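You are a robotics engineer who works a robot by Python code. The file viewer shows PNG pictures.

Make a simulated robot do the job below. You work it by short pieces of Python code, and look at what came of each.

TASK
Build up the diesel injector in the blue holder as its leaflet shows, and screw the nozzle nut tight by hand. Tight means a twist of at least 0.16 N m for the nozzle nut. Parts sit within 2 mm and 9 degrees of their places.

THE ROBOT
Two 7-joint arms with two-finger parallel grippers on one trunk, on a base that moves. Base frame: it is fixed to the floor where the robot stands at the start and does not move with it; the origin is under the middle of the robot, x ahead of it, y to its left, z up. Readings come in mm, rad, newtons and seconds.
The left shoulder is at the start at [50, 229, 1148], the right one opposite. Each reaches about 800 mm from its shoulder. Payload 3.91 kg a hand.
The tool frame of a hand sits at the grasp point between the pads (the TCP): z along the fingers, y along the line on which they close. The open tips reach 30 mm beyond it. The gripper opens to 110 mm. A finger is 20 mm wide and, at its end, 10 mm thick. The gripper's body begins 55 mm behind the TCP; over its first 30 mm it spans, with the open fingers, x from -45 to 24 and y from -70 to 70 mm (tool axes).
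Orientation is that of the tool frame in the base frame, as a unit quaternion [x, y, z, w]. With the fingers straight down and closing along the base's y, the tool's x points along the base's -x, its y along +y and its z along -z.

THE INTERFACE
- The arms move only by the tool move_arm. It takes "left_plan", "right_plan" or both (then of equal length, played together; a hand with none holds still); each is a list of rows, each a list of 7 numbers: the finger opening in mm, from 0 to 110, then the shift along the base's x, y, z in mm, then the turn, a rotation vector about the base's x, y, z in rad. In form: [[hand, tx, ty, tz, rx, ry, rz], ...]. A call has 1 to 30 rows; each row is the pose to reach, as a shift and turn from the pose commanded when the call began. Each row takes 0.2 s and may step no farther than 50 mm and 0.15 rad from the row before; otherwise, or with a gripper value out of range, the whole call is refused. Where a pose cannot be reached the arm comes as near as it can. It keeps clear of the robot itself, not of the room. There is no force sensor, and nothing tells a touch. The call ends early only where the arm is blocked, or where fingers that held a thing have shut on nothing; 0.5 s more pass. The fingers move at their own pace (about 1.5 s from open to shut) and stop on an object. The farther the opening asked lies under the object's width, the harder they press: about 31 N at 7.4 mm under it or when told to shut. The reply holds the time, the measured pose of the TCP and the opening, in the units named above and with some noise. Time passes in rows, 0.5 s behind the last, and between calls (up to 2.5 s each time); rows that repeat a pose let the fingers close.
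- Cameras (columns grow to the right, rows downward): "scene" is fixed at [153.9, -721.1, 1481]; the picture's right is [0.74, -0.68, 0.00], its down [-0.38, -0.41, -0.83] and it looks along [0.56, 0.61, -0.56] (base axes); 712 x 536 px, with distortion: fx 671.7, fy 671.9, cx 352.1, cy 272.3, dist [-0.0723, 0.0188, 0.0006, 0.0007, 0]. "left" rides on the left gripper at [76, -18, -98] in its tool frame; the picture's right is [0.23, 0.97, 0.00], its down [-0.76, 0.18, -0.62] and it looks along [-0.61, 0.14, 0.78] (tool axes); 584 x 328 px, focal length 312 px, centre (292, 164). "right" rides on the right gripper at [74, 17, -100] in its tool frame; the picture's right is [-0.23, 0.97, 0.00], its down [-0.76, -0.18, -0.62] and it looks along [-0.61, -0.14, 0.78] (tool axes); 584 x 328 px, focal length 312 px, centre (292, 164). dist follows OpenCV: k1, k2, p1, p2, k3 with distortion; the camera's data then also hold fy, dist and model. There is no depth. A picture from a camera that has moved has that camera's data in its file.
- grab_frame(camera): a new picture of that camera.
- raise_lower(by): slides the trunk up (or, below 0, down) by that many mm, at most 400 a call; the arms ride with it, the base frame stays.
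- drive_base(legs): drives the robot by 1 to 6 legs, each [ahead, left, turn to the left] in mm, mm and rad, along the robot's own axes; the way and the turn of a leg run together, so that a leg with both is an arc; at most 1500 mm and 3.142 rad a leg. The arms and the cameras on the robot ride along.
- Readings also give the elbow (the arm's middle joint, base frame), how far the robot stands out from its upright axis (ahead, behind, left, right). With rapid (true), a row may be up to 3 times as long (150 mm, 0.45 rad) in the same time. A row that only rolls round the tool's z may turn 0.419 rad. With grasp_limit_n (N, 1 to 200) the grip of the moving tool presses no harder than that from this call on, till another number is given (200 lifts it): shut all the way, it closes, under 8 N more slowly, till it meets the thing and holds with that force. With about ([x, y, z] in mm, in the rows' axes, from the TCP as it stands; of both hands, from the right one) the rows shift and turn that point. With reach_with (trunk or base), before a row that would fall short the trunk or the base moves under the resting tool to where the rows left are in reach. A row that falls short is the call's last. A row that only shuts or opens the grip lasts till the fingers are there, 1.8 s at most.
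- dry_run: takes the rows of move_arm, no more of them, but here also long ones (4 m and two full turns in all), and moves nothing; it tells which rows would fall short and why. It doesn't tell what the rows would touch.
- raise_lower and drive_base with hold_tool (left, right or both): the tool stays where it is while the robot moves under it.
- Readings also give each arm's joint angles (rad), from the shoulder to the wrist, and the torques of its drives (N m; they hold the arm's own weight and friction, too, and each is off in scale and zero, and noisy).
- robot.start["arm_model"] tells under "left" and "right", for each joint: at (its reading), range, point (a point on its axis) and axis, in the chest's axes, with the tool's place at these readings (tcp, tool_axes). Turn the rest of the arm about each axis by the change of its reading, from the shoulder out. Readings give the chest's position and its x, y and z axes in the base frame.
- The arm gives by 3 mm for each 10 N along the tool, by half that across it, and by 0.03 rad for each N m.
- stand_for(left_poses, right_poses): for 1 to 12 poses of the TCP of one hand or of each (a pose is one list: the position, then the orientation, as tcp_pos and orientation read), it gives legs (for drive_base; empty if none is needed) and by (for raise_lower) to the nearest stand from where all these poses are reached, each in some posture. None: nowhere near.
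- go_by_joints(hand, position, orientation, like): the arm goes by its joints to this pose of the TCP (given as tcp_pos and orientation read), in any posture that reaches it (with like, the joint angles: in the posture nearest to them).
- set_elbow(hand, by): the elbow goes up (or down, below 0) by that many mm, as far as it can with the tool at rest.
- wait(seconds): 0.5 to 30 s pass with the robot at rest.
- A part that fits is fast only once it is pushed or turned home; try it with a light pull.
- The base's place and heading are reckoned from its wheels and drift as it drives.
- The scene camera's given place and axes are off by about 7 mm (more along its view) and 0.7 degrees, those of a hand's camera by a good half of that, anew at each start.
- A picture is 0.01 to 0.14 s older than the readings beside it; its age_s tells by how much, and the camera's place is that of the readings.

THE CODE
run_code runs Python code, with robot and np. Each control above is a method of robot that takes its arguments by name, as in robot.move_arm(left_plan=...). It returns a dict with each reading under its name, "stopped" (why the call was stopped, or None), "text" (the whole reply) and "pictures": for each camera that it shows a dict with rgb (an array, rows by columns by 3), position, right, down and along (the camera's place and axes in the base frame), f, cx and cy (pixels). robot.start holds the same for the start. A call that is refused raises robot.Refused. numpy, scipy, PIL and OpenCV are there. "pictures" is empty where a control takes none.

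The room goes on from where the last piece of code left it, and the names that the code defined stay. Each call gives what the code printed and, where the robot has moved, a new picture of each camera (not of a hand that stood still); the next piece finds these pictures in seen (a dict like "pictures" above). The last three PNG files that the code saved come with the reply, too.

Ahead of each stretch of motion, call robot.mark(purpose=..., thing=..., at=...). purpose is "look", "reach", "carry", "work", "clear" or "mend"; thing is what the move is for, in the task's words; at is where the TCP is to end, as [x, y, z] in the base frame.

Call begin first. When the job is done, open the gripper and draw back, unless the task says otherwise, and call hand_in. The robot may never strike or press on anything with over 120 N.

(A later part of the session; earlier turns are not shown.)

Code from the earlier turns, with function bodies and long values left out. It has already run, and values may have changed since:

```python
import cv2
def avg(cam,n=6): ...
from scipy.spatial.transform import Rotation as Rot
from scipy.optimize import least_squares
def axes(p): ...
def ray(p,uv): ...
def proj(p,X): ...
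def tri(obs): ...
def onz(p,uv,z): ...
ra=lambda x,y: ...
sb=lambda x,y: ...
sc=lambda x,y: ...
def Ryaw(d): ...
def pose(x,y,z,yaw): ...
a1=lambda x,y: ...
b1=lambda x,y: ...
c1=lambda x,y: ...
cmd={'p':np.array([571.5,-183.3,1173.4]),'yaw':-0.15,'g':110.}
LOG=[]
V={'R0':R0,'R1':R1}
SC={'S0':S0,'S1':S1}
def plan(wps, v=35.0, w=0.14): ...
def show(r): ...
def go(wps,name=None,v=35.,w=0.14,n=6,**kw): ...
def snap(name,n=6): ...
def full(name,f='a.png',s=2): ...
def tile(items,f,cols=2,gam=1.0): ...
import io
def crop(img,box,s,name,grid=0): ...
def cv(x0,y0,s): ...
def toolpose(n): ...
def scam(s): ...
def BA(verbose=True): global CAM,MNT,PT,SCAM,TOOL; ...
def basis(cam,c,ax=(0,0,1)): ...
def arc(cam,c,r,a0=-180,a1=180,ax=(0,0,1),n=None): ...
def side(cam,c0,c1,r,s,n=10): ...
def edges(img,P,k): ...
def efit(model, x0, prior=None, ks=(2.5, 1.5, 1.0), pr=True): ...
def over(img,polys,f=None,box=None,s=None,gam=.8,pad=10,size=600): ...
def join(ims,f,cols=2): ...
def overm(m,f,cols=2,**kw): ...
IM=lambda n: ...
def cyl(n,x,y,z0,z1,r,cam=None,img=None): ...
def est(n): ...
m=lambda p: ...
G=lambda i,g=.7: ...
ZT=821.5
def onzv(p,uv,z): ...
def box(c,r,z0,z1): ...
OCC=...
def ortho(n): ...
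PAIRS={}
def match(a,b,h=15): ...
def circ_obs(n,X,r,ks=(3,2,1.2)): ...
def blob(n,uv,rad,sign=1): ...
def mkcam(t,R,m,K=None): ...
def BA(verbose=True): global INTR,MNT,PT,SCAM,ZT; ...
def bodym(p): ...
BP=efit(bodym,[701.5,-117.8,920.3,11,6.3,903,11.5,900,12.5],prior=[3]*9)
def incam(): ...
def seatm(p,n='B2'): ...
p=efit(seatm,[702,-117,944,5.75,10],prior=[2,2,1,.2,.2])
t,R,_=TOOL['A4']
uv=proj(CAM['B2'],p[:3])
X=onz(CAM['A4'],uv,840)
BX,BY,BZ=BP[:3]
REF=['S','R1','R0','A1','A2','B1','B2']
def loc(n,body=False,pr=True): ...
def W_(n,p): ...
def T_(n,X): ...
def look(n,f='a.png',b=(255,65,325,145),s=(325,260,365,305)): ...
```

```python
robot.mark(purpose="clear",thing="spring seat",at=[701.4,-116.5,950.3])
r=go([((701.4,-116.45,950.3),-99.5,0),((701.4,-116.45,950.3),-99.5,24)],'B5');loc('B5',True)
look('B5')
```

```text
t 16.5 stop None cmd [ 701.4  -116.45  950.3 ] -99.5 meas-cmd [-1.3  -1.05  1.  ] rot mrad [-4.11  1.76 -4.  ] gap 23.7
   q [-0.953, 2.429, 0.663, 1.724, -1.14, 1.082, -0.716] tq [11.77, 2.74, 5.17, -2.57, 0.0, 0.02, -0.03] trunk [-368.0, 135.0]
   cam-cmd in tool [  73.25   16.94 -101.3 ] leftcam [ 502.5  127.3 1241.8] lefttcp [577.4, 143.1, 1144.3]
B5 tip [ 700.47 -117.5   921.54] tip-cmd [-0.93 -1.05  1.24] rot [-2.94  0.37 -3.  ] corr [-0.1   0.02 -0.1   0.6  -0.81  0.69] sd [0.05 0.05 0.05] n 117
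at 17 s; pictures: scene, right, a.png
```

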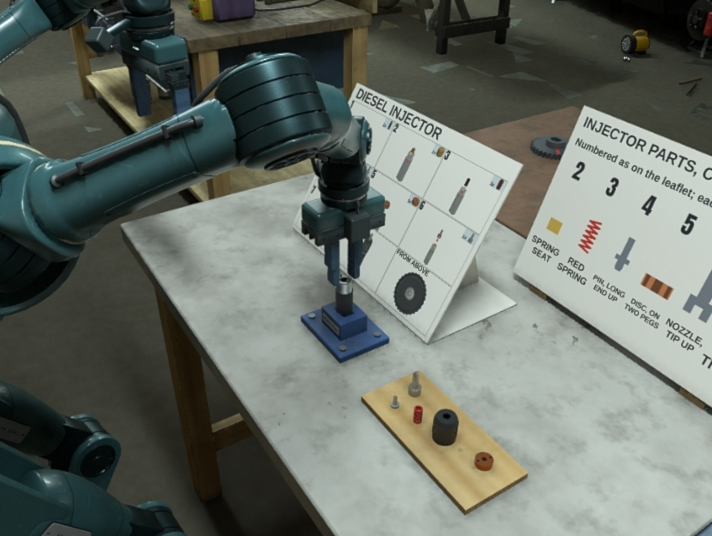

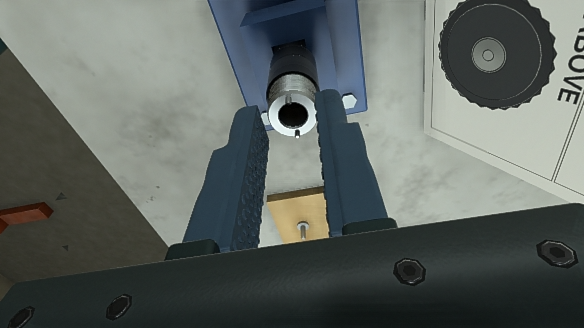

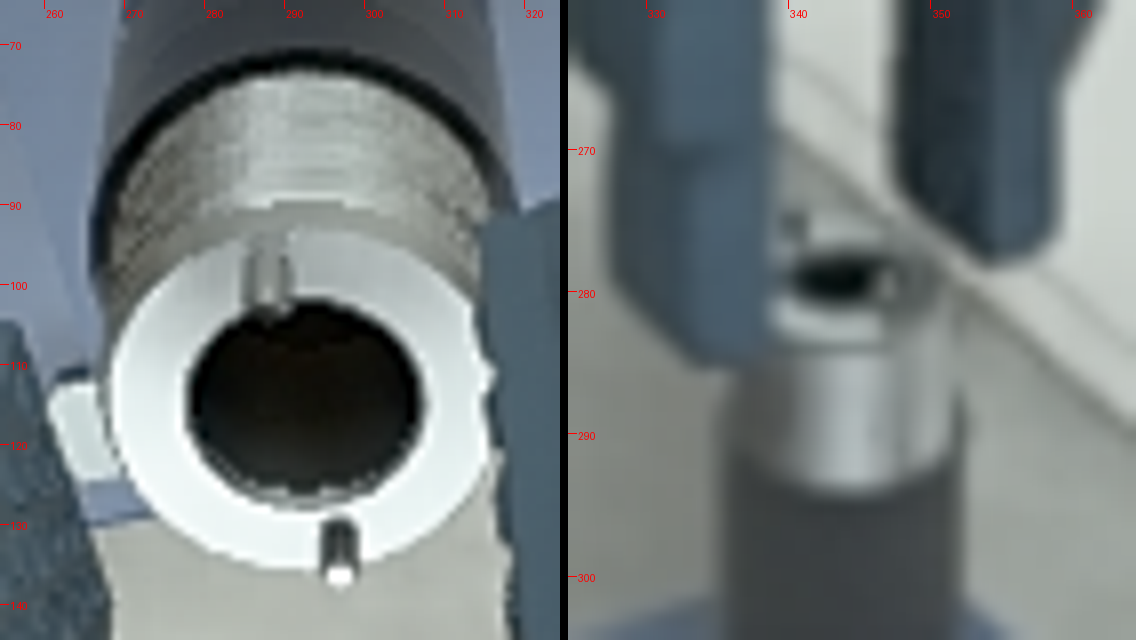

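```python
c=CAM['B5'];f=cv(255,65,8)
m=lambda p:[(IM('B5'),arc(c,(p[0],p[1],BZ),p[2],30,250)),(IM('B5'),arc(c,(p[0],p[1],BZ),p[3],20,340))]
p=efit(m,[BX,BY,10.9,6.7]);ctr=np.r_[p[:2],BZ]
for nm,uv in (('nearbase',f(268,253)),('farbase',f(339,531))):
    X=onz(c,uv,BZ)-ctr;print(nm,X,np.hypot(*X[:2]),np.degrees(np.arctan2(X[1],X[0])))
for h in (4,5,6):
  for nm,uv in (('neartip',f(268,312)),('fartip',f(340,575))):
    X=onz(c,uv,BZ+h)-ctr;print(h,nm,X,np.hypot(*X[:2]),np.degrees(np.arctan2(X[1],X[0])))
d=PT['h2']-PT['h1'];print('holes',np.linalg.norm(d)/2,np.degrees(np.arctan2(d[1],d[0])))
crop(V['B5']['rgb'],(265,85,320,142),18,'b.png',10)
robot.mark(purpose="reach",thing="red spring",at=[642.6,-329,872])
r=go([((701.4,-118,968),-99.5,24,18),((694,-145,975),-99.5,24),((660,-280,945),-99.5,24,48),((645,-322,915),-99.5,24),((643.3,-328,890),-99.5,24,14)],'C1');loc('C1')
m=lambda p:sum([cyl(n,p[0],p[1],p[2],p[3],p[4]) for n in ('C1','A3','A1','S')],[])
p=efit(m,[642.6,-329,831,853.3,5.8],ks=(2,1.5,1));overm(m(p),'a.png',4,size=400,pad=8)
```

```text
fit [ 701.55 -117.81   11.03    6.82] sd [0.02 0.02 0.03 0.02] mad px 0.1
nearbase [1.89 9.56 0.  ] 9.744552468098956 78.82948167360163
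farbase [-1.37 -8.42  0.  ] 8.533953047162672 -99.26149898682496
4 neartip [1.38 8.26 4.  ] 8.372921253397742 80.5278184179075
4 fartip [-1.5  -8.78  4.  ] 8.907905416087305 -99.70153753114718
5 neartip [1.6  8.75 5.  ] 8.893924319317716 79.61519975776882
5 fartip [-1.25 -8.15  5.  ] 8.243121736844289 -98.73329692300233
6 neartip [1.83 9.24 6.  ] 9.416933849499788 78.80376616156776
6 fartip [-1.   -7.51  6.  ] 7.581104521836179 -97.59557984972389
holes 8.71995390394777 -22.9635841267219
t 18.7 stop None cmd [ 643.3 -328.   890. ] -99.5 meas-cmd [-0.8 -0.9 -0.9] rot mrad [ 0.    0.   -2.71] gap 23.7
   q [-0.866, 1.93, 0.436, 1.616, -1.337, 1.112, -1.192] tq [8.97, 7.0, 5.59, -1.49, -0.05, -0.03, 0.0] trunk [-368.0, 135.0]
   cam-cmd in tool [  74.17   16.69 -100.2 ] leftcam [ 502.5  127.2 1241.8] lefttcp [577.5, 143.0, 1144.3]
C1 tip [ 643.52 -328.91  860.27] tip-cmd [ 0.22 -0.91  0.27] rot [-0.07  0.39 -2.55] corr [ 0.78 -0.66  0.44  0.73  0.55 -0.32] sd [0.06 0.03 0.03] n 96
fit [ 642.78 -328.92  831.26  853.31    5.8 ] sd [0.03 0.02 0.08 0.07 0.02] mad px 0.15
at 19 s; pictures: scene, right, b.png, a.png
```

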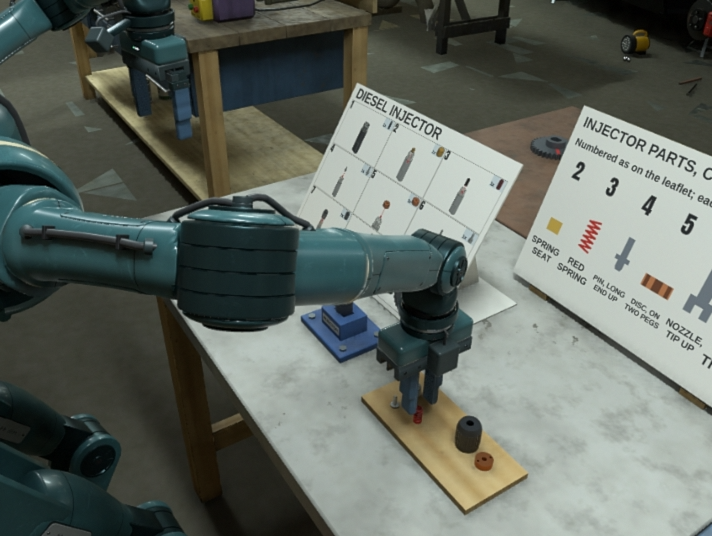

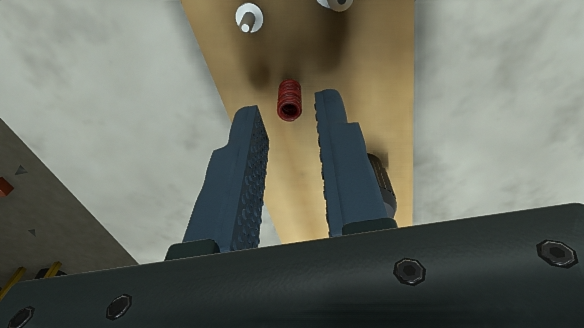

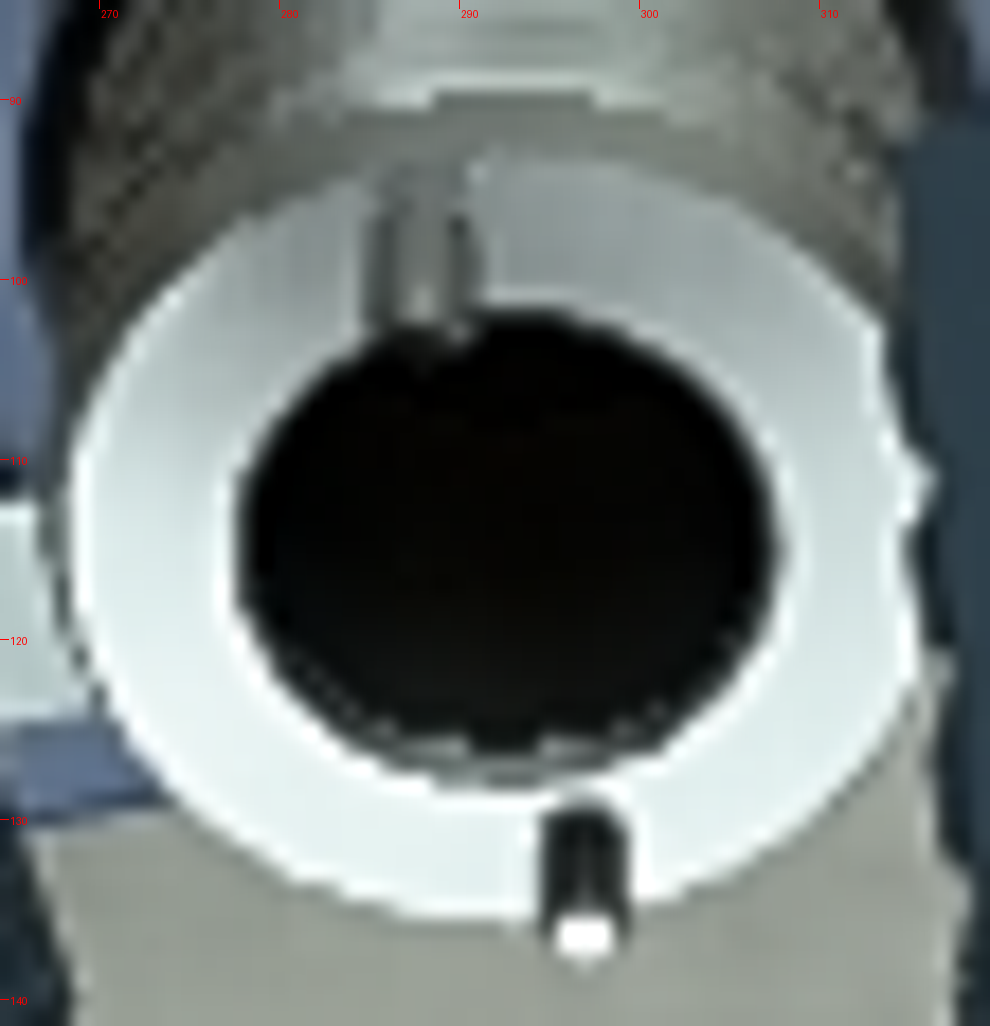

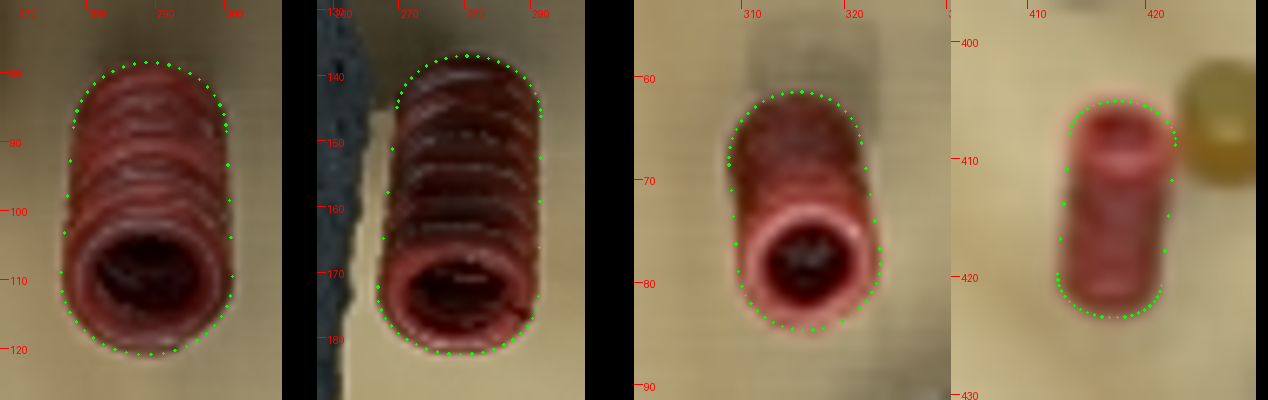

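```python
join([crop(SC[n]['rgb'],(370,360,510,490),4.5,None,10) for n in ('B5','C1')],'a.png')
uv=None
V['tmp']={'rgb':SC['C1']['rgb']}
g=SC['C1']['rgb'].mean(2)[415:430,460:480];j=np.unravel_index(g.argmin(),g.shape);uv=blob('tmp',(460+j[1],415+j[0]),6,-1);print(uv,onz(SCAM,uv,868.3),PT['nut_top'])
full('C1','b.png')
print(LOG[-1][2]['text'])
```

```text
(np.float64(469.61574448034463), np.float64(422.75178379106086)) [ 660.83 -397.99  868.3 ] [ 647.69 -370.72  868.32]
time_s: 18.7
left_tcp_pos: [577.5, 143.0, 1144.3]
left_orientation: [0.002, 1.0, 0.001, 0.001]
left_finger_gap: 110.0
left_joint angles: [1.909, 0.237, -1.33, 1.73, -1.183, 1.819, -1.56]
left_joint torques: [16.86, 0.08, 6.47, -3.05, 0.17, -0.02, -0.05]
left_elbow: [563.6, 431.5, 1251.5]
right_tcp_pos: [642.5, -328.9, 889.1]
right_orientation: [0.764, 0.645, 0.0, 0.0]
right_finger_gap: 23.7
right_joint angles: [-0.866, 1.93, 0.436, 1.616, -1.337, 1.112, -1.192]
right_joint torques: [8.97, 7.0, 5.59, -1.49, -0.05, -0.03, 0.0]
right_elbow: [372.1, -368.4, 1206.9]
right joints allow a turn about the tool's z of: [4.712, -1.745]
trunk travel left (down, up): [-368.0, 135.0]
robot x, y, heading: [228.5, 147.8, -0.003]
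stands out: [479.0, 295.0, 339.0, 579.0]
chest position: [224.9, 151.2, 1147.6]
chest axes: [[1.0, -0.0035, 0.0], [0.0035, 1.0, 0.0001], [0.0, -0.0001, 1.0]]
at 19 s; pictures: a.png, b.png
```

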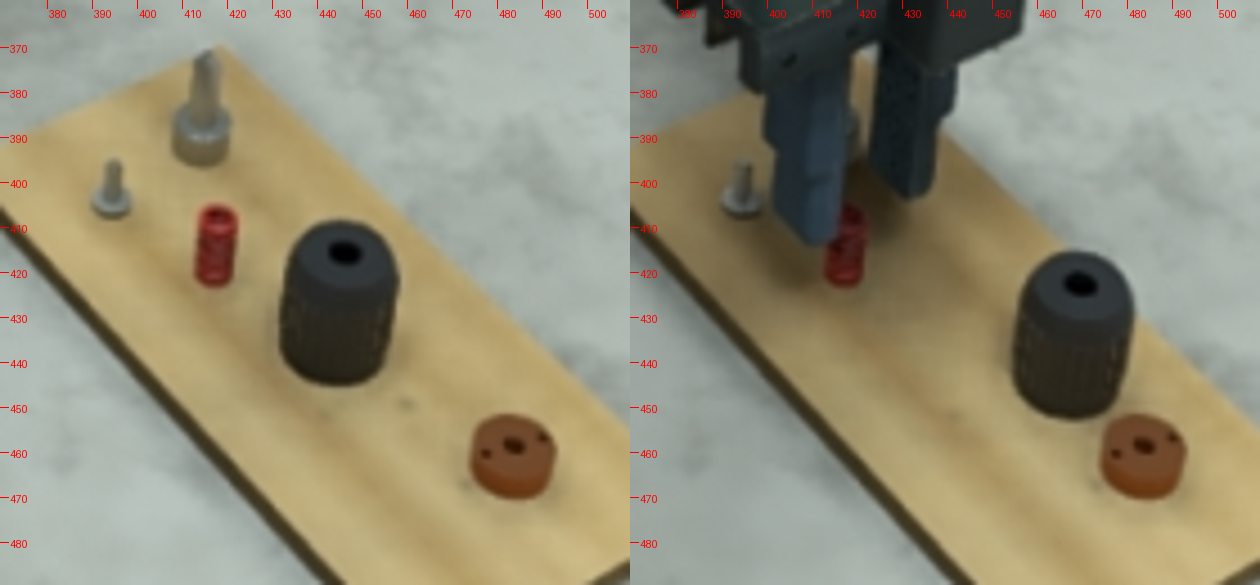

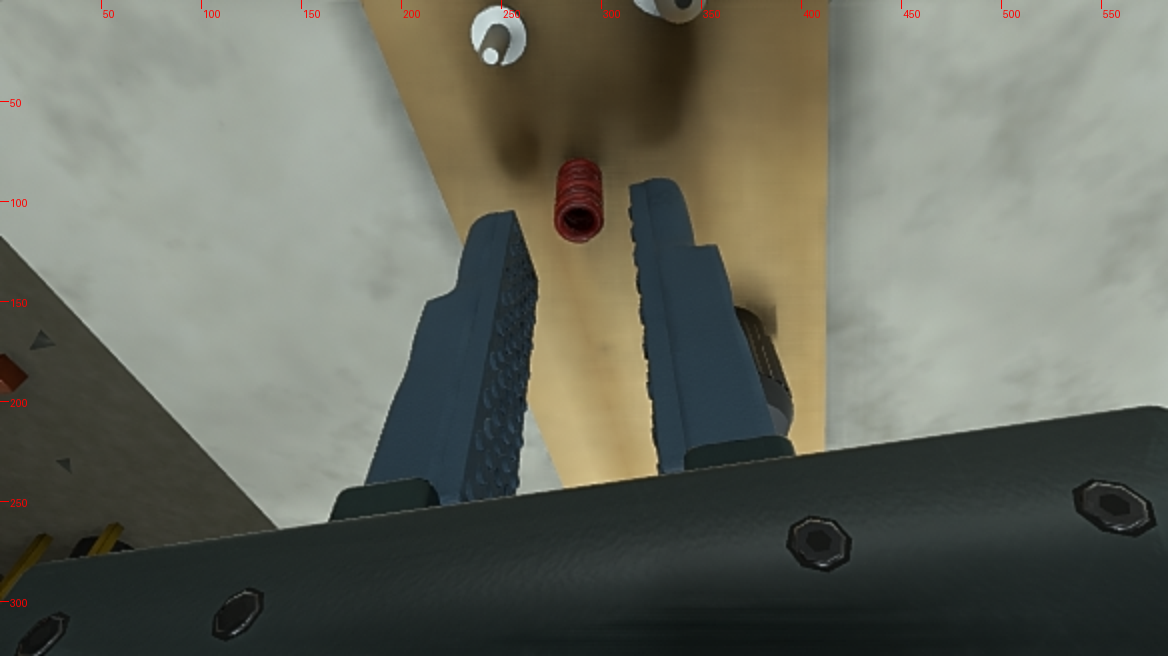

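```python
NUT=np.array([660.8,-398,868.3]); OCC[5]=box(NUT,18,830,870)
q=(642.7,-328.0,875)
r=go([(q,-99.5,24,6),(q,-99.5,24),(q,-99.5,0)],'C2',grasp_limit_n=12);loc('C2')
print('spring top in hand',T_('C2',[642.78,-328.92,854]))
look('C2',b=(250,70,330,150),s=(395,385,440,430))
```

```text
t 20.8 stop None cmd [ 642.7 -328.   875. ] -99.5 meas-cmd [-1.4 -0.4  0.9] rot mrad [-1.53 -1.29 -2.71] gap 11.3
   q [-0.906, 1.937, 0.429, 1.614, -1.342, 1.063, -1.187] tq [8.79, 6.38, 5.53, -1.36, -0.01, -0.02, 0.01] trunk [-368.0, 135.0]
   cam-cmd in tool [  73.56   16.08 -100.8 ] leftcam [ 502.5  127.3 1241.8] lefttcp [577.4, 143.1, 1144.3]
C2 tip [ 641.6  -327.98  845.05] tip-cmd [-1.1   0.02  0.05] rot [-0.82 -0.98 -2.98] corr [-0.01  0.39 -0.8   0.35  0.76 -0.58] sd [0.06 0.04 0.03] n 86
spring top in hand [-0.73  1.33 21.05]
at 21 s; pictures: scene, right, a.png
```

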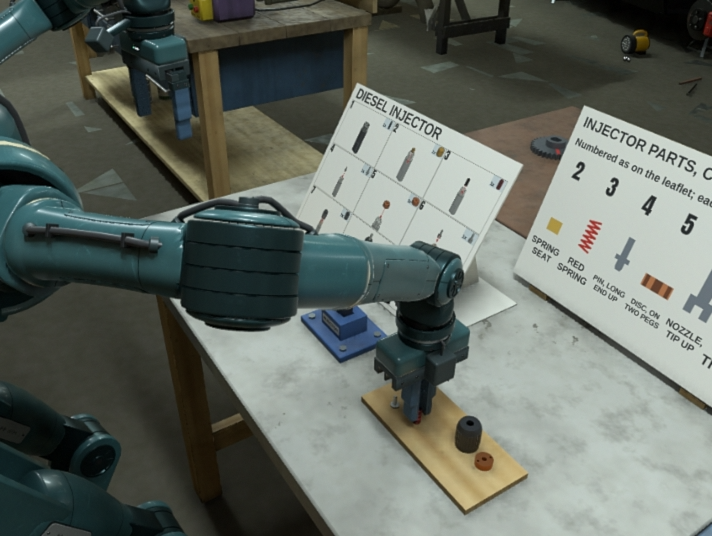

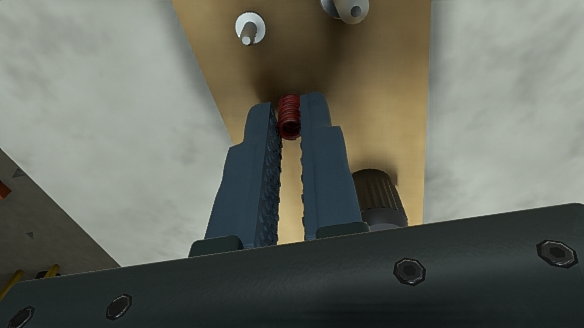

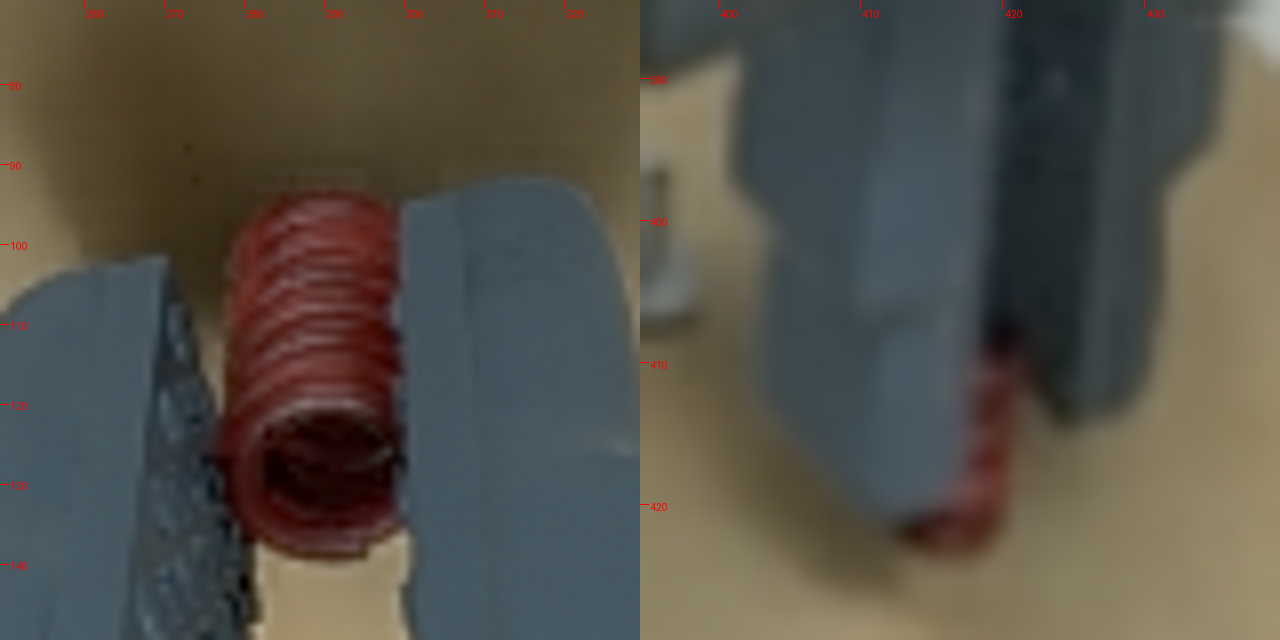

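```python
robot.mark(purpose="carry",thing="red spring",at=[701.6,-117.2,951.5])
r=go([((642.7,-328,912),-99.5,0,20),((649,-305,948),-99.5,0,45),((692,-150,995),-99.5,0,45),((701,-119,990),-99.5,0),((701.6,-116.4,982),-99.5,0),((701.6,-116.4,971),-99.5,0,6)],'C3');loc('C3',True)
def heldcyl(n,p,L,r,scene=True):
    c=CAM[n];i=IM(n);top=W_(n,[p[0],p[1],p[2]]);bot=W_(n,[p[3],p[4],p[2]+L]);ax=top-bot
    o=[(i,arc(c,bot,r,-45,80,ax)),(i,arc(c,top,r,140,215,ax)),(i,side(c,bot,top,r,1,10))]
    if scene: o+=[(SC[n]['rgb'],side(SCAM,bot,bot+ax*.5,r,1,8)),(SC[n]['rgb'],arc(SCAM,bot,r,-50,80,ax))]
    return o
m=lambda p:heldcyl('C3',p,22.05,5.8)
p=efit(m,[-.7,0,21.7,-.7,0],prior=[1,.5,.3,1,.5]);overm(m(p),'a.png',size=600,pad=20)
SB=[p[3],p[4],p[2]+23.1];print('bottom',W_('C3',SB),BP[:3])
```

```text
t 23.4 stop None cmd [ 701.6 -116.4  971. ] -99.5 meas-cmd [-0.9  0.9 -0.3] rot mrad [ 0.    0.   -2.71] gap 11.3
   q [-0.922, 2.423, 0.684, 1.719, -1.119, 1.127, -0.728] tq [11.73, 2.94, 5.35, -2.82, -0.08, -0.05, -0.02] trunk [-368.0, 135.0]
   cam-cmd in tool [ 73.47  17.92 -99.4 ] leftcam [ 502.5  127.2 1241.8] lefttcp [577.4, 143.0, 1144.3]
C3 tip [ 701.84 -116.84  941.3 ] tip-cmd [ 0.24 -0.44  0.3 ] rot [-0.18 -0.99 -2.36] corr [ 0.15 -0.42  0.8  -0.37 -0.76  0.39] sd [0.04 0.04 0.04] n 193
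fit [-1.02 -0.16 21.91 -0.5  -0.01] sd [0.1  0.07 0.11 0.07 0.06] mad px 0.14
bottom [ 701.76 -117.34  926.29] [ 701.55 -117.79  920.08]
at 23 s; pictures: scene, right, a.png
```

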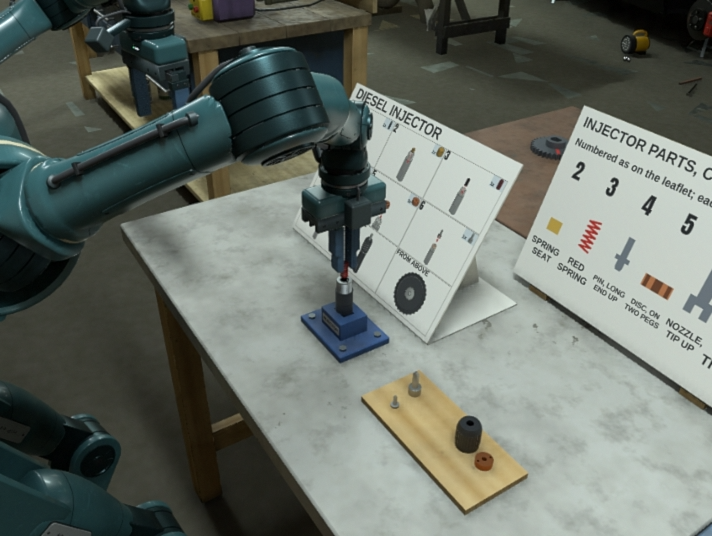

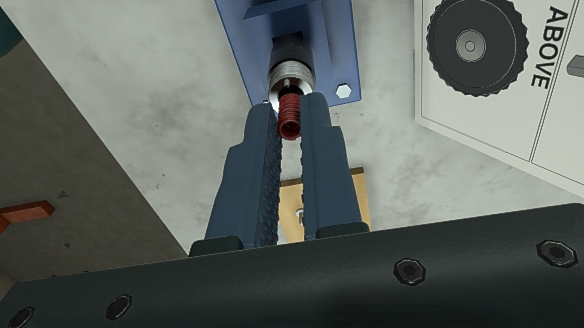

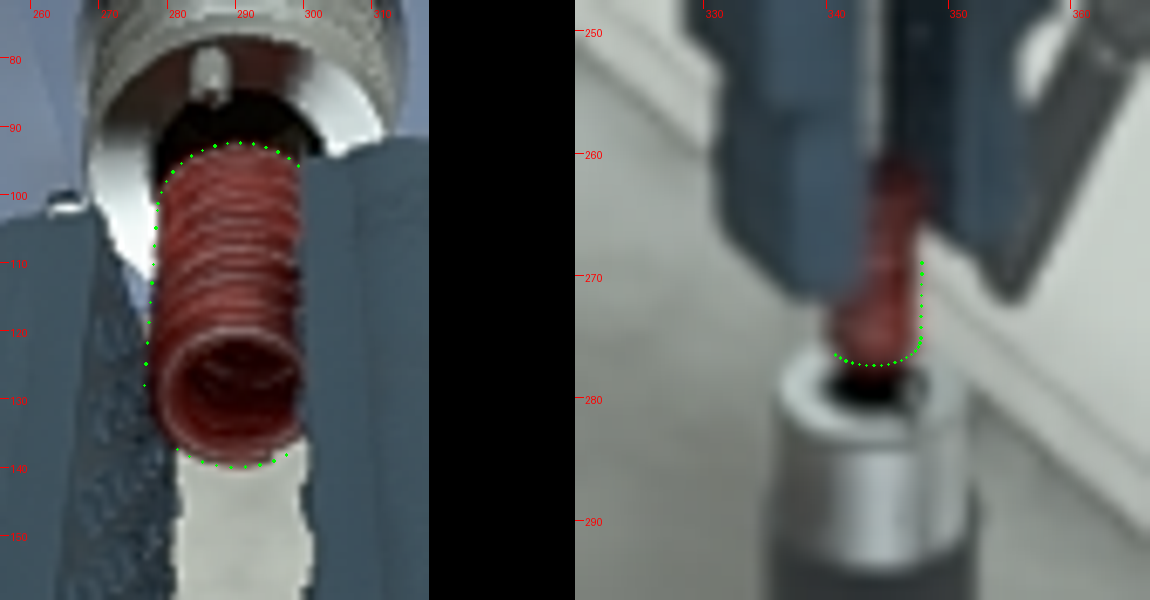

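```python
def shift(a,b,box=(279,112,298,138)):
    A=IM(a).mean(2).astype(np.float32);B=IM(b).mean(2).astype(np.float32);x0,y0,x1,y1=box
    up=lambda I:cv2.resize(I,None,fx=5,fy=5,interpolation=cv2.INTER_CUBIC)
    R=cv2.matchTemplate(up(B[y0-8:y1+8,x0-8:x1+8]),up(A[y0:y1,x0:x1]),cv2.TM_CCOEFF_NORMED);_,v,_,l=cv2.minMaxLoc(R);return np.array(l)/5-8,v
r=go([((701.45,-116.6,962),-99.5,0,3)],'C4');loc('C4',True);s,v=shift('C3','C4');print('bottom',W_('C4',SB),s,v)
if abs(s).max()<.7 and W_('C4',SB)[2]<918.3:
    r=go([((701.45,-116.5,951.3),-99.5,0,4)],'C5');loc('C5',True);print('bottom',W_('C5',SB),shift('C3','C5'));look('C5','b.png')
look('C4')
```

```text
t 24.5 stop None cmd [ 701.45 -116.6   962.  ] -99.5 meas-cmd [-1.65 -0.2   1.1 ] rot mrad [-1.53 -1.29 -2.71] gap 11.3
   q [-0.934, 2.423, 0.675, 1.724, -1.129, 1.107, -0.721] tq [11.19, 2.96, 5.09, -2.42, 0.01, 0.03, 0.0] trunk [-368.0, 135.0]
   cam-cmd in tool [  72.93   17.15 -101.2 ] leftcam [ 502.6  127.3 1241.8] lefttcp [577.5, 143.1, 1144.3]
C4 tip [ 700.92 -117.25  933.32] tip-cmd [-0.53 -0.65  1.32] rot [-0.72 -2.29 -2.31] corr [-0.02  0.16  0.14  0.46 -0.82 -0.83] sd [0.05 0.04 0.05] n 185
bottom [ 700.86 -117.76  918.31] [0. 0.] 0.9912784099578857
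at 25 s; pictures: scene, right, a.png
```

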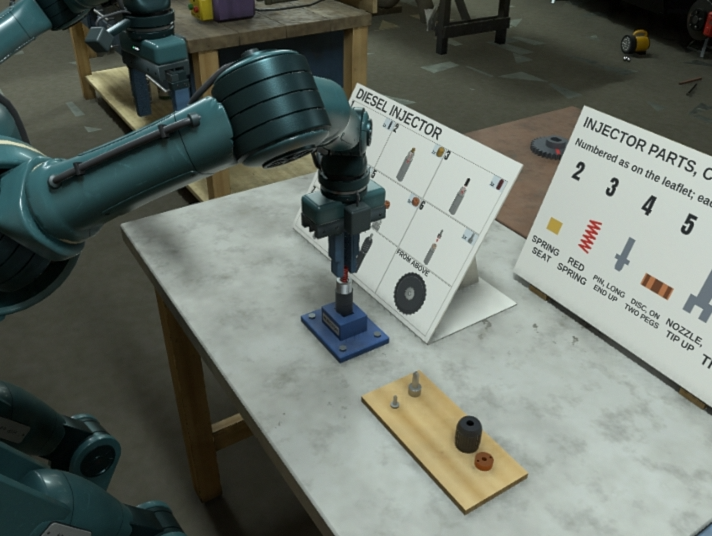

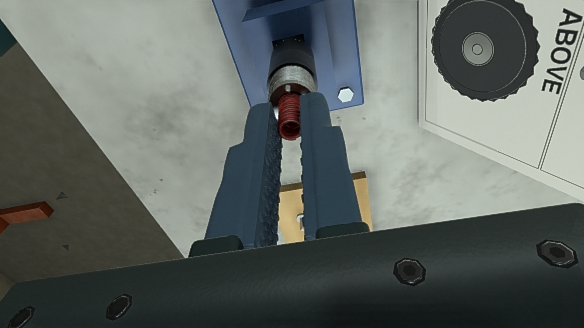

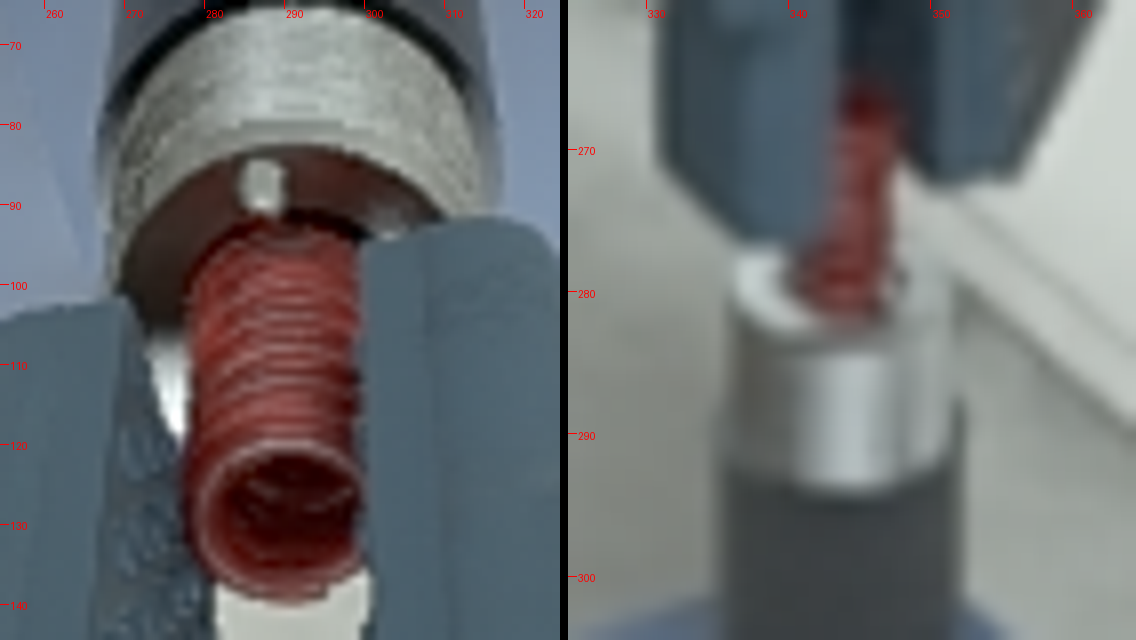

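```python
r=go([((701.8,-116.5,951.3),-99.5,0,4)],'C5');loc('C5',True);s,v=shift('C3','C5');print('bottom',W_('C5',SB),s,v);look('C5','b.png')
if abs(s).max()<1:
    robot.mark(purpose="clear",thing="red spring",at=[701.8,-116.5,951.3])
    r=go([(cmd['p'],-99.5,20)],'C6');loc('C6',True);look('C6')
```

```text
t 25.4 stop None cmd [ 701.8 -116.5  951.3] -99.5 meas-cmd [-1.9  0.6  0.9] rot mrad [-1.53 -1.29 -2.71] gap 11.3
   q [-0.956, 2.428, 0.667, 1.724, -1.141, 1.082, -0.716] tq [11.59, 2.93, 5.03, -2.2, 0.03, 0.03, -0.01] trunk [-368.0, 135.0]
   cam-cmd in tool [  73.65   16.57 -100.2 ] leftcam [ 502.6  127.3 1241.8] lefttcp [577.5, 143.1, 1144.3]
C5 tip [ 701.02 -117.25  922.02] tip-cmd [-0.78 -0.75  0.72] rot [-0.25 -1.05 -2.72] corr [ 0.29 -0.9   0.31 -0.06  0.46  0.9 ] sd [0.05 0.04 0.05] n 148
bottom [ 700.94 -117.74  907.01] [0. 0.] 0.9844259023666382
t 26.0 stop None cmd [ 701.8 -116.5  951.3] -99.5 meas-cmd [-2.   0.6  0.8] rot mrad [-1.53 -1.29 -2.71] gap 20.2
   q [-0.956, 2.428, 0.667, 1.724, -1.141, 1.082, -0.716] tq [11.55, 2.76, 5.29, -2.62, 0.0, -0.01, -0.02] trunk [-368.0, 135.0]
   cam-cmd in tool [  73.63   16.47 -100.1 ] leftcam [ 502.5  127.3 1241.8] lefttcp [577.4, 143.1, 1144.3]
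C6 tip [ 700.87 -117.27  921.89] tip-cmd [-0.93 -0.77  0.59] rot [-0.43 -1.32 -2.54] corr [ 0.23 -0.91  0.27 -0.17  0.19  1.08] sd [0.05 0.05 0.05] n 124
at 26 s; pictures: scene, right, b.png, a.png
```

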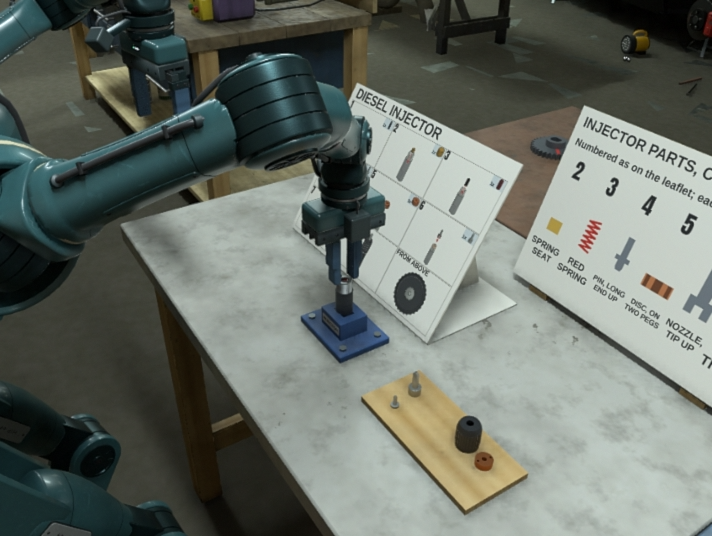

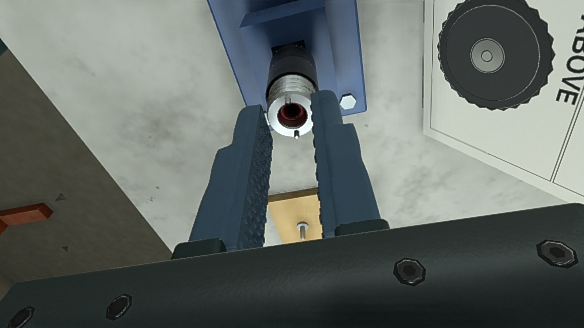

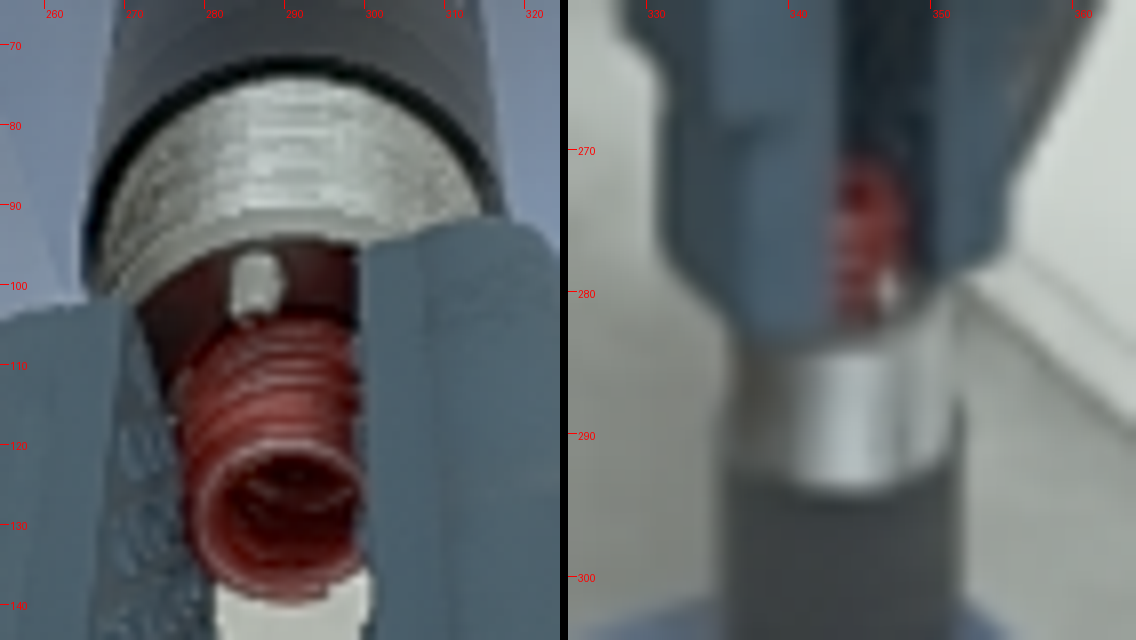

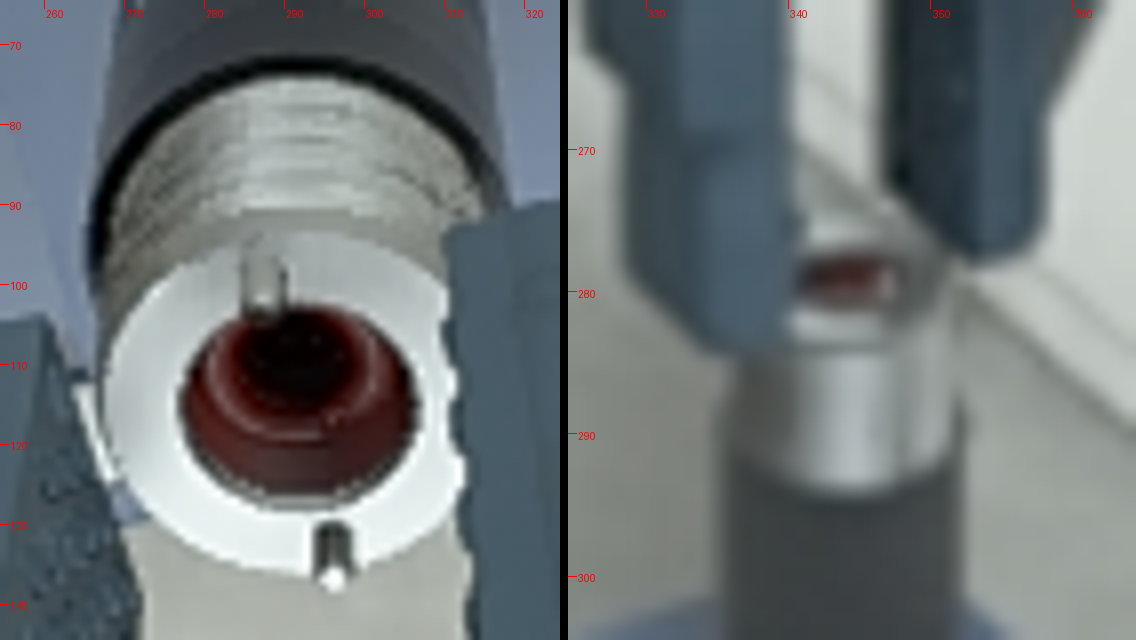

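```python
for z in (914.5,915.5,916.5): print(onz(CAM['C6'],(291.2,109.9),z))
robot.mark(purpose="reach",thing="pin",at=[640.1,-289.5,870])
r=go([((701.6,-118,968),-99.5,20,18),((693,-143,975),-99.5,20),((652,-255,940),-99.5,20,45),((642,-284,912),-99.5,20,45),((640.5,-289,896),-99.5,20),((640.5,-289,881),-99.5,20,8)],'D1');loc('D1')
def pinm(p,ns=('D1','C2','C1','A3','A2')):
    x,y,zc,rc,zt,rs=p;o=[]
    for n in ns:
        c=CAM[n];i=IM(n)
        o+=[(i,arc(c,(x,y,zc),rc,-140,140))]+[(i,side(c,(x,y,zc+1),(x,y,zt-1.5),rs,s,8)) for s in (1,-1)]+[(i,arc(c,(x,y,zt-.8),rs,120,240))]
    return o
p=efit(pinm,[640.1,-289.5,833.3,5.8,847.9,2.25],ks=(1.5,1));overm(pinm(p),'a.png',3,size=400,pad=8);PIN=p
```

```text
[ 701.16 -117.8   914.5 ]
[ 701.38 -117.28  915.5 ]
[ 701.6  -116.77  916.5 ]
t 28.2 stop None cmd [ 640.5 -289.   881. ] -99.5 meas-cmd [-1.6 -0.8 -0.7] rot mrad [-2.82  0.23 -2.71] gap 20.2
   q [-0.888, 1.97, 0.436, 1.723, -1.374, 1.059, -1.052] tq [9.03, 6.32, 5.5, -1.45, 0.06, 0.02, -0.01] trunk [-368.0, 135.0]
   cam-cmd in tool [  73.28   17.44 -100.8 ] leftcam [ 502.5  127.2 1241.8] lefttcp [577.4, 143.0, 1144.3]
D1 tip [ 639.29 -289.66  850.97] tip-cmd [-1.21 -0.66 -0.03] rot [-1.48 -0.99 -1.96] corr [-0.78  0.2  -0.29  0.28 -0.52  0.59] sd [0.06 0.03 0.02] n 103
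fit [ 640.34 -289.44  833.99    6.06  847.59    2.66] sd [0.02 0.01 0.05 0.01 0.07 0.01] mad px 0.11
at 28 s; pictures: scene, right, a.png
```

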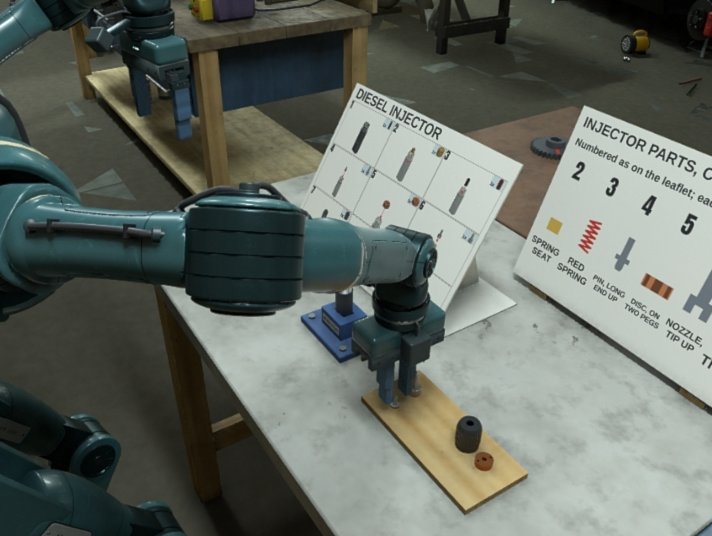

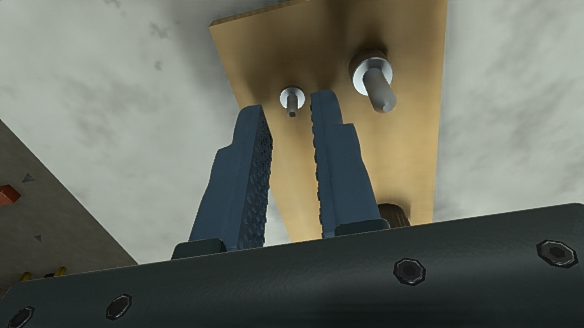

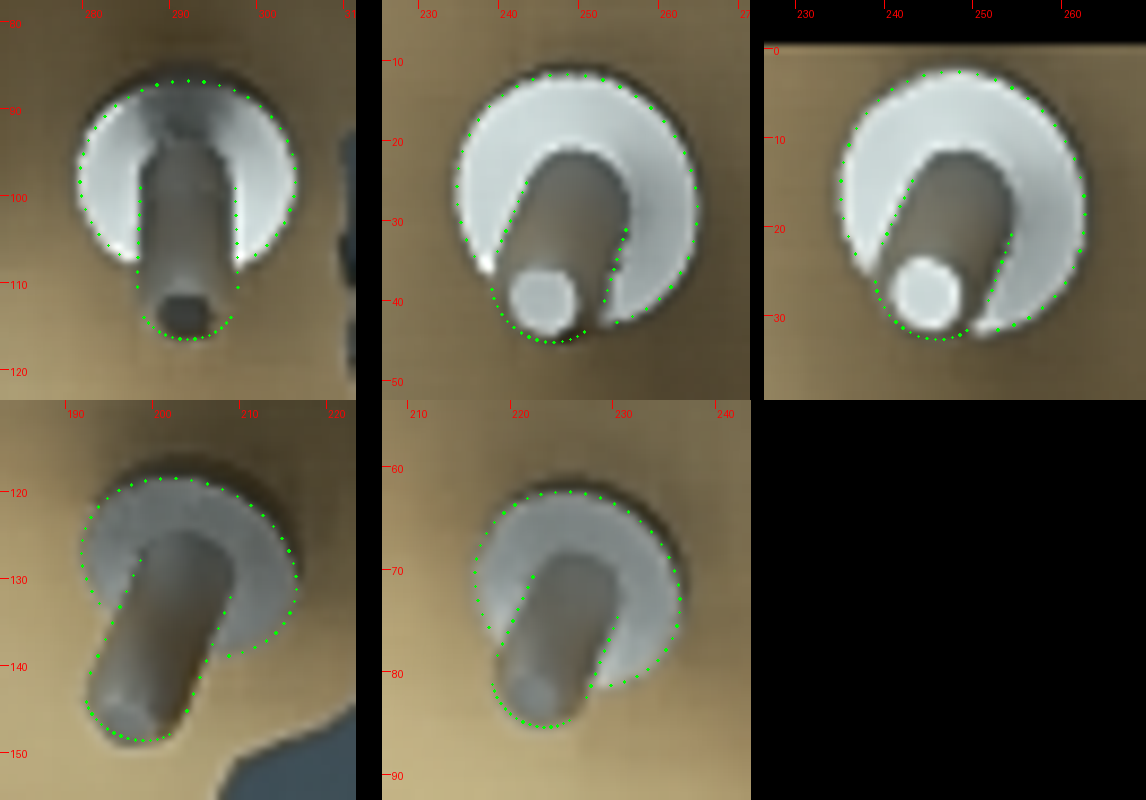

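```python
q=(641.4,-288.8,869.6)
r=go([(q,-99.5,14,5)],'D2');loc('D2');print('pin in hand',T_('D2',[*PIN[:2],843]))
e=T_('D2',[*PIN[:2],843])
if abs(e[1])<.7:
    r=go([(q,-99.5,0)],'D3',grasp_limit_n=14);loc('D3');print('pin collar in hand',T_('D3',[*PIN[:2],833.9]));look('D3',b=(250,70,330,150),s=(370,375,415,420))
```

```text
t 29.4 stop None cmd [ 641.4 -288.8  869.6] -99.5 meas-cmd [-2.4 -1.3  0.2] rot mrad [ 0.    0.   -2.71] gap 13.3
   q [-0.93, 1.988, 0.44, 1.707, -1.368, 1.023, -1.052] tq [9.14, 6.13, 5.36, -1.34, 0.01, 0.0, -0.03] trunk [-368.0, 135.0]
   cam-cmd in tool [  72.86   16.7  -100.9 ] leftcam [ 502.6  127.3 1241.8] lefttcp [577.5, 143.1, 1144.3]
D2 tip [ 640.77 -289.54  839.82] tip-cmd [-0.63 -0.74  0.22] rot [-1.2  -0.38 -3.51] corr [ 0.72  0.47 -0.47 -0.5  -0.41 -0.29] sd [0.06 0.04 0.03] n 79
pin in hand [ 0.02 -0.44 26.82]
t 30.3 stop None cmd [ 641.4 -288.8  869.6] -99.5 meas-cmd [-2.4 -1.3  0.3] rot mrad [ 0.    0.   -2.71] gap 3.9
   q [-0.93, 1.988, 0.44, 1.707, -1.368, 1.023, -1.052] tq [8.9, 5.73, 5.46, -1.24, 0.01, -0.03, 0.0] trunk [-368.0, 135.0]
   cam-cmd in tool [  72.86   16.7  -100.9 ] leftcam [ 502.5  127.3 1241.8] lefttcp [577.4, 143.1, 1144.3]
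D3 tip [ 640.72 -289.51  839.85] tip-cmd [-0.68 -0.71  0.25] rot [-1.18 -0.52 -3.15] corr [ 0.66  0.5  -0.47 -0.47 -0.54 -0.06] sd [0.06 0.04 0.03] n 78
pin collar in hand [ 0.01 -0.4  35.95]
at 30 s; pictures: scene, right, a.png
```

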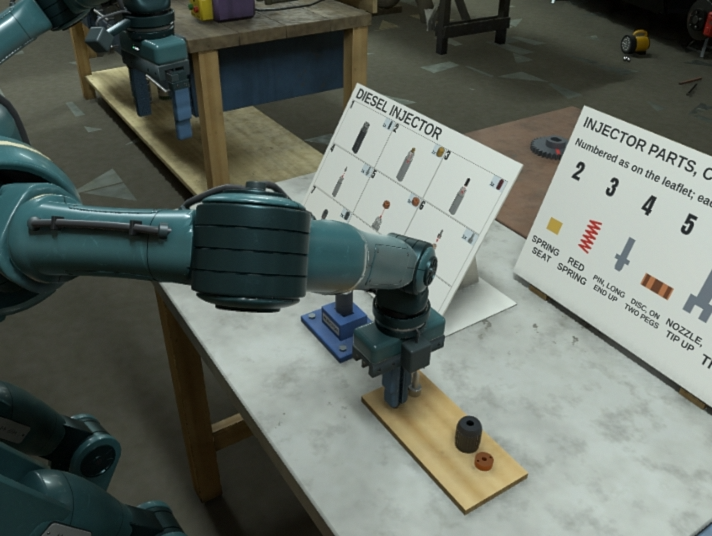

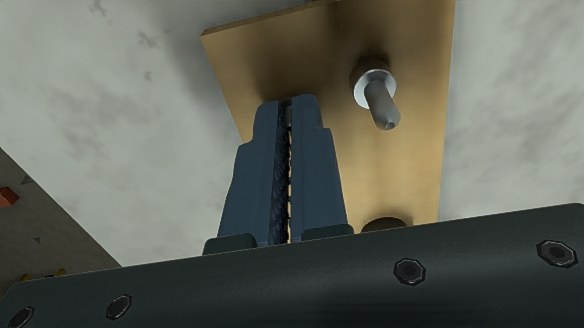

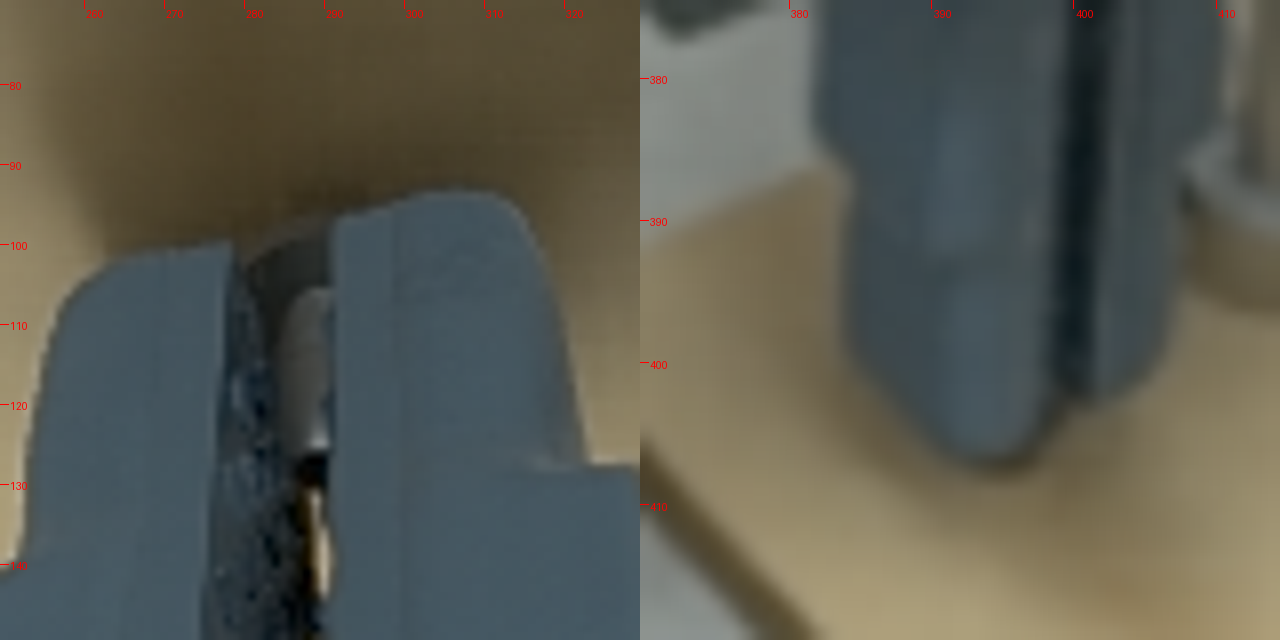

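```python
robot.mark(purpose="carry",thing="pin",at=[701.6,-117.8,955.3])
r=go([((641.2,-288.8,884),-99.5,0,7),((641.2,-288.8,915),-99.5,0),((647,-268,950),-99.5,0,45),((692,-148,993),-99.5,0,45),((701,-119,990),-99.5,0),((702.0,-117.1,982),-99.5,0),((702.0,-117.1,971),-99.5,0,6)],'D4');loc('D4',True)
print(shift('D3','D4',(283,102,290,126)),'collar',W_('D4',[0,0,36]))
look('D4',b=(260,70,320,140),s=(327,255,362,295))
```

```text
t 33.4 stop None cmd [ 702.  -117.1  971. ] -99.5 meas-cmd [-1.1 -0.3  2.3] rot mrad [ 0.    0.   -2.71] gap 4.2
   q [-0.915, 2.424, 0.675, 1.716, -1.11, 1.127, -0.735] tq [12.08, 2.41, 5.2, -2.37, -0.08, -0.04, 0.01] trunk [-368.0, 135.0]
   cam-cmd in tool [  74.22   17.59 -102.8 ] leftcam [ 502.5  127.3 1241.8] lefttcp [577.4, 143.1, 1144.3]
D4 tip [ 701.92 -118.24  943.22] tip-cmd [-0.08 -1.14  2.22] rot [-0.49 -0.23 -2.89] corr [ 0.04 -1.11 -0.4  -0.48 -0.37 -0.84] sd [0.04 0.04 0.04] n 223
(array([0.2, 0.2]), 0.8965802788734436) collar [ 701.93 -118.24  937.22]
at 33 s; pictures: scene, right, a.png
```

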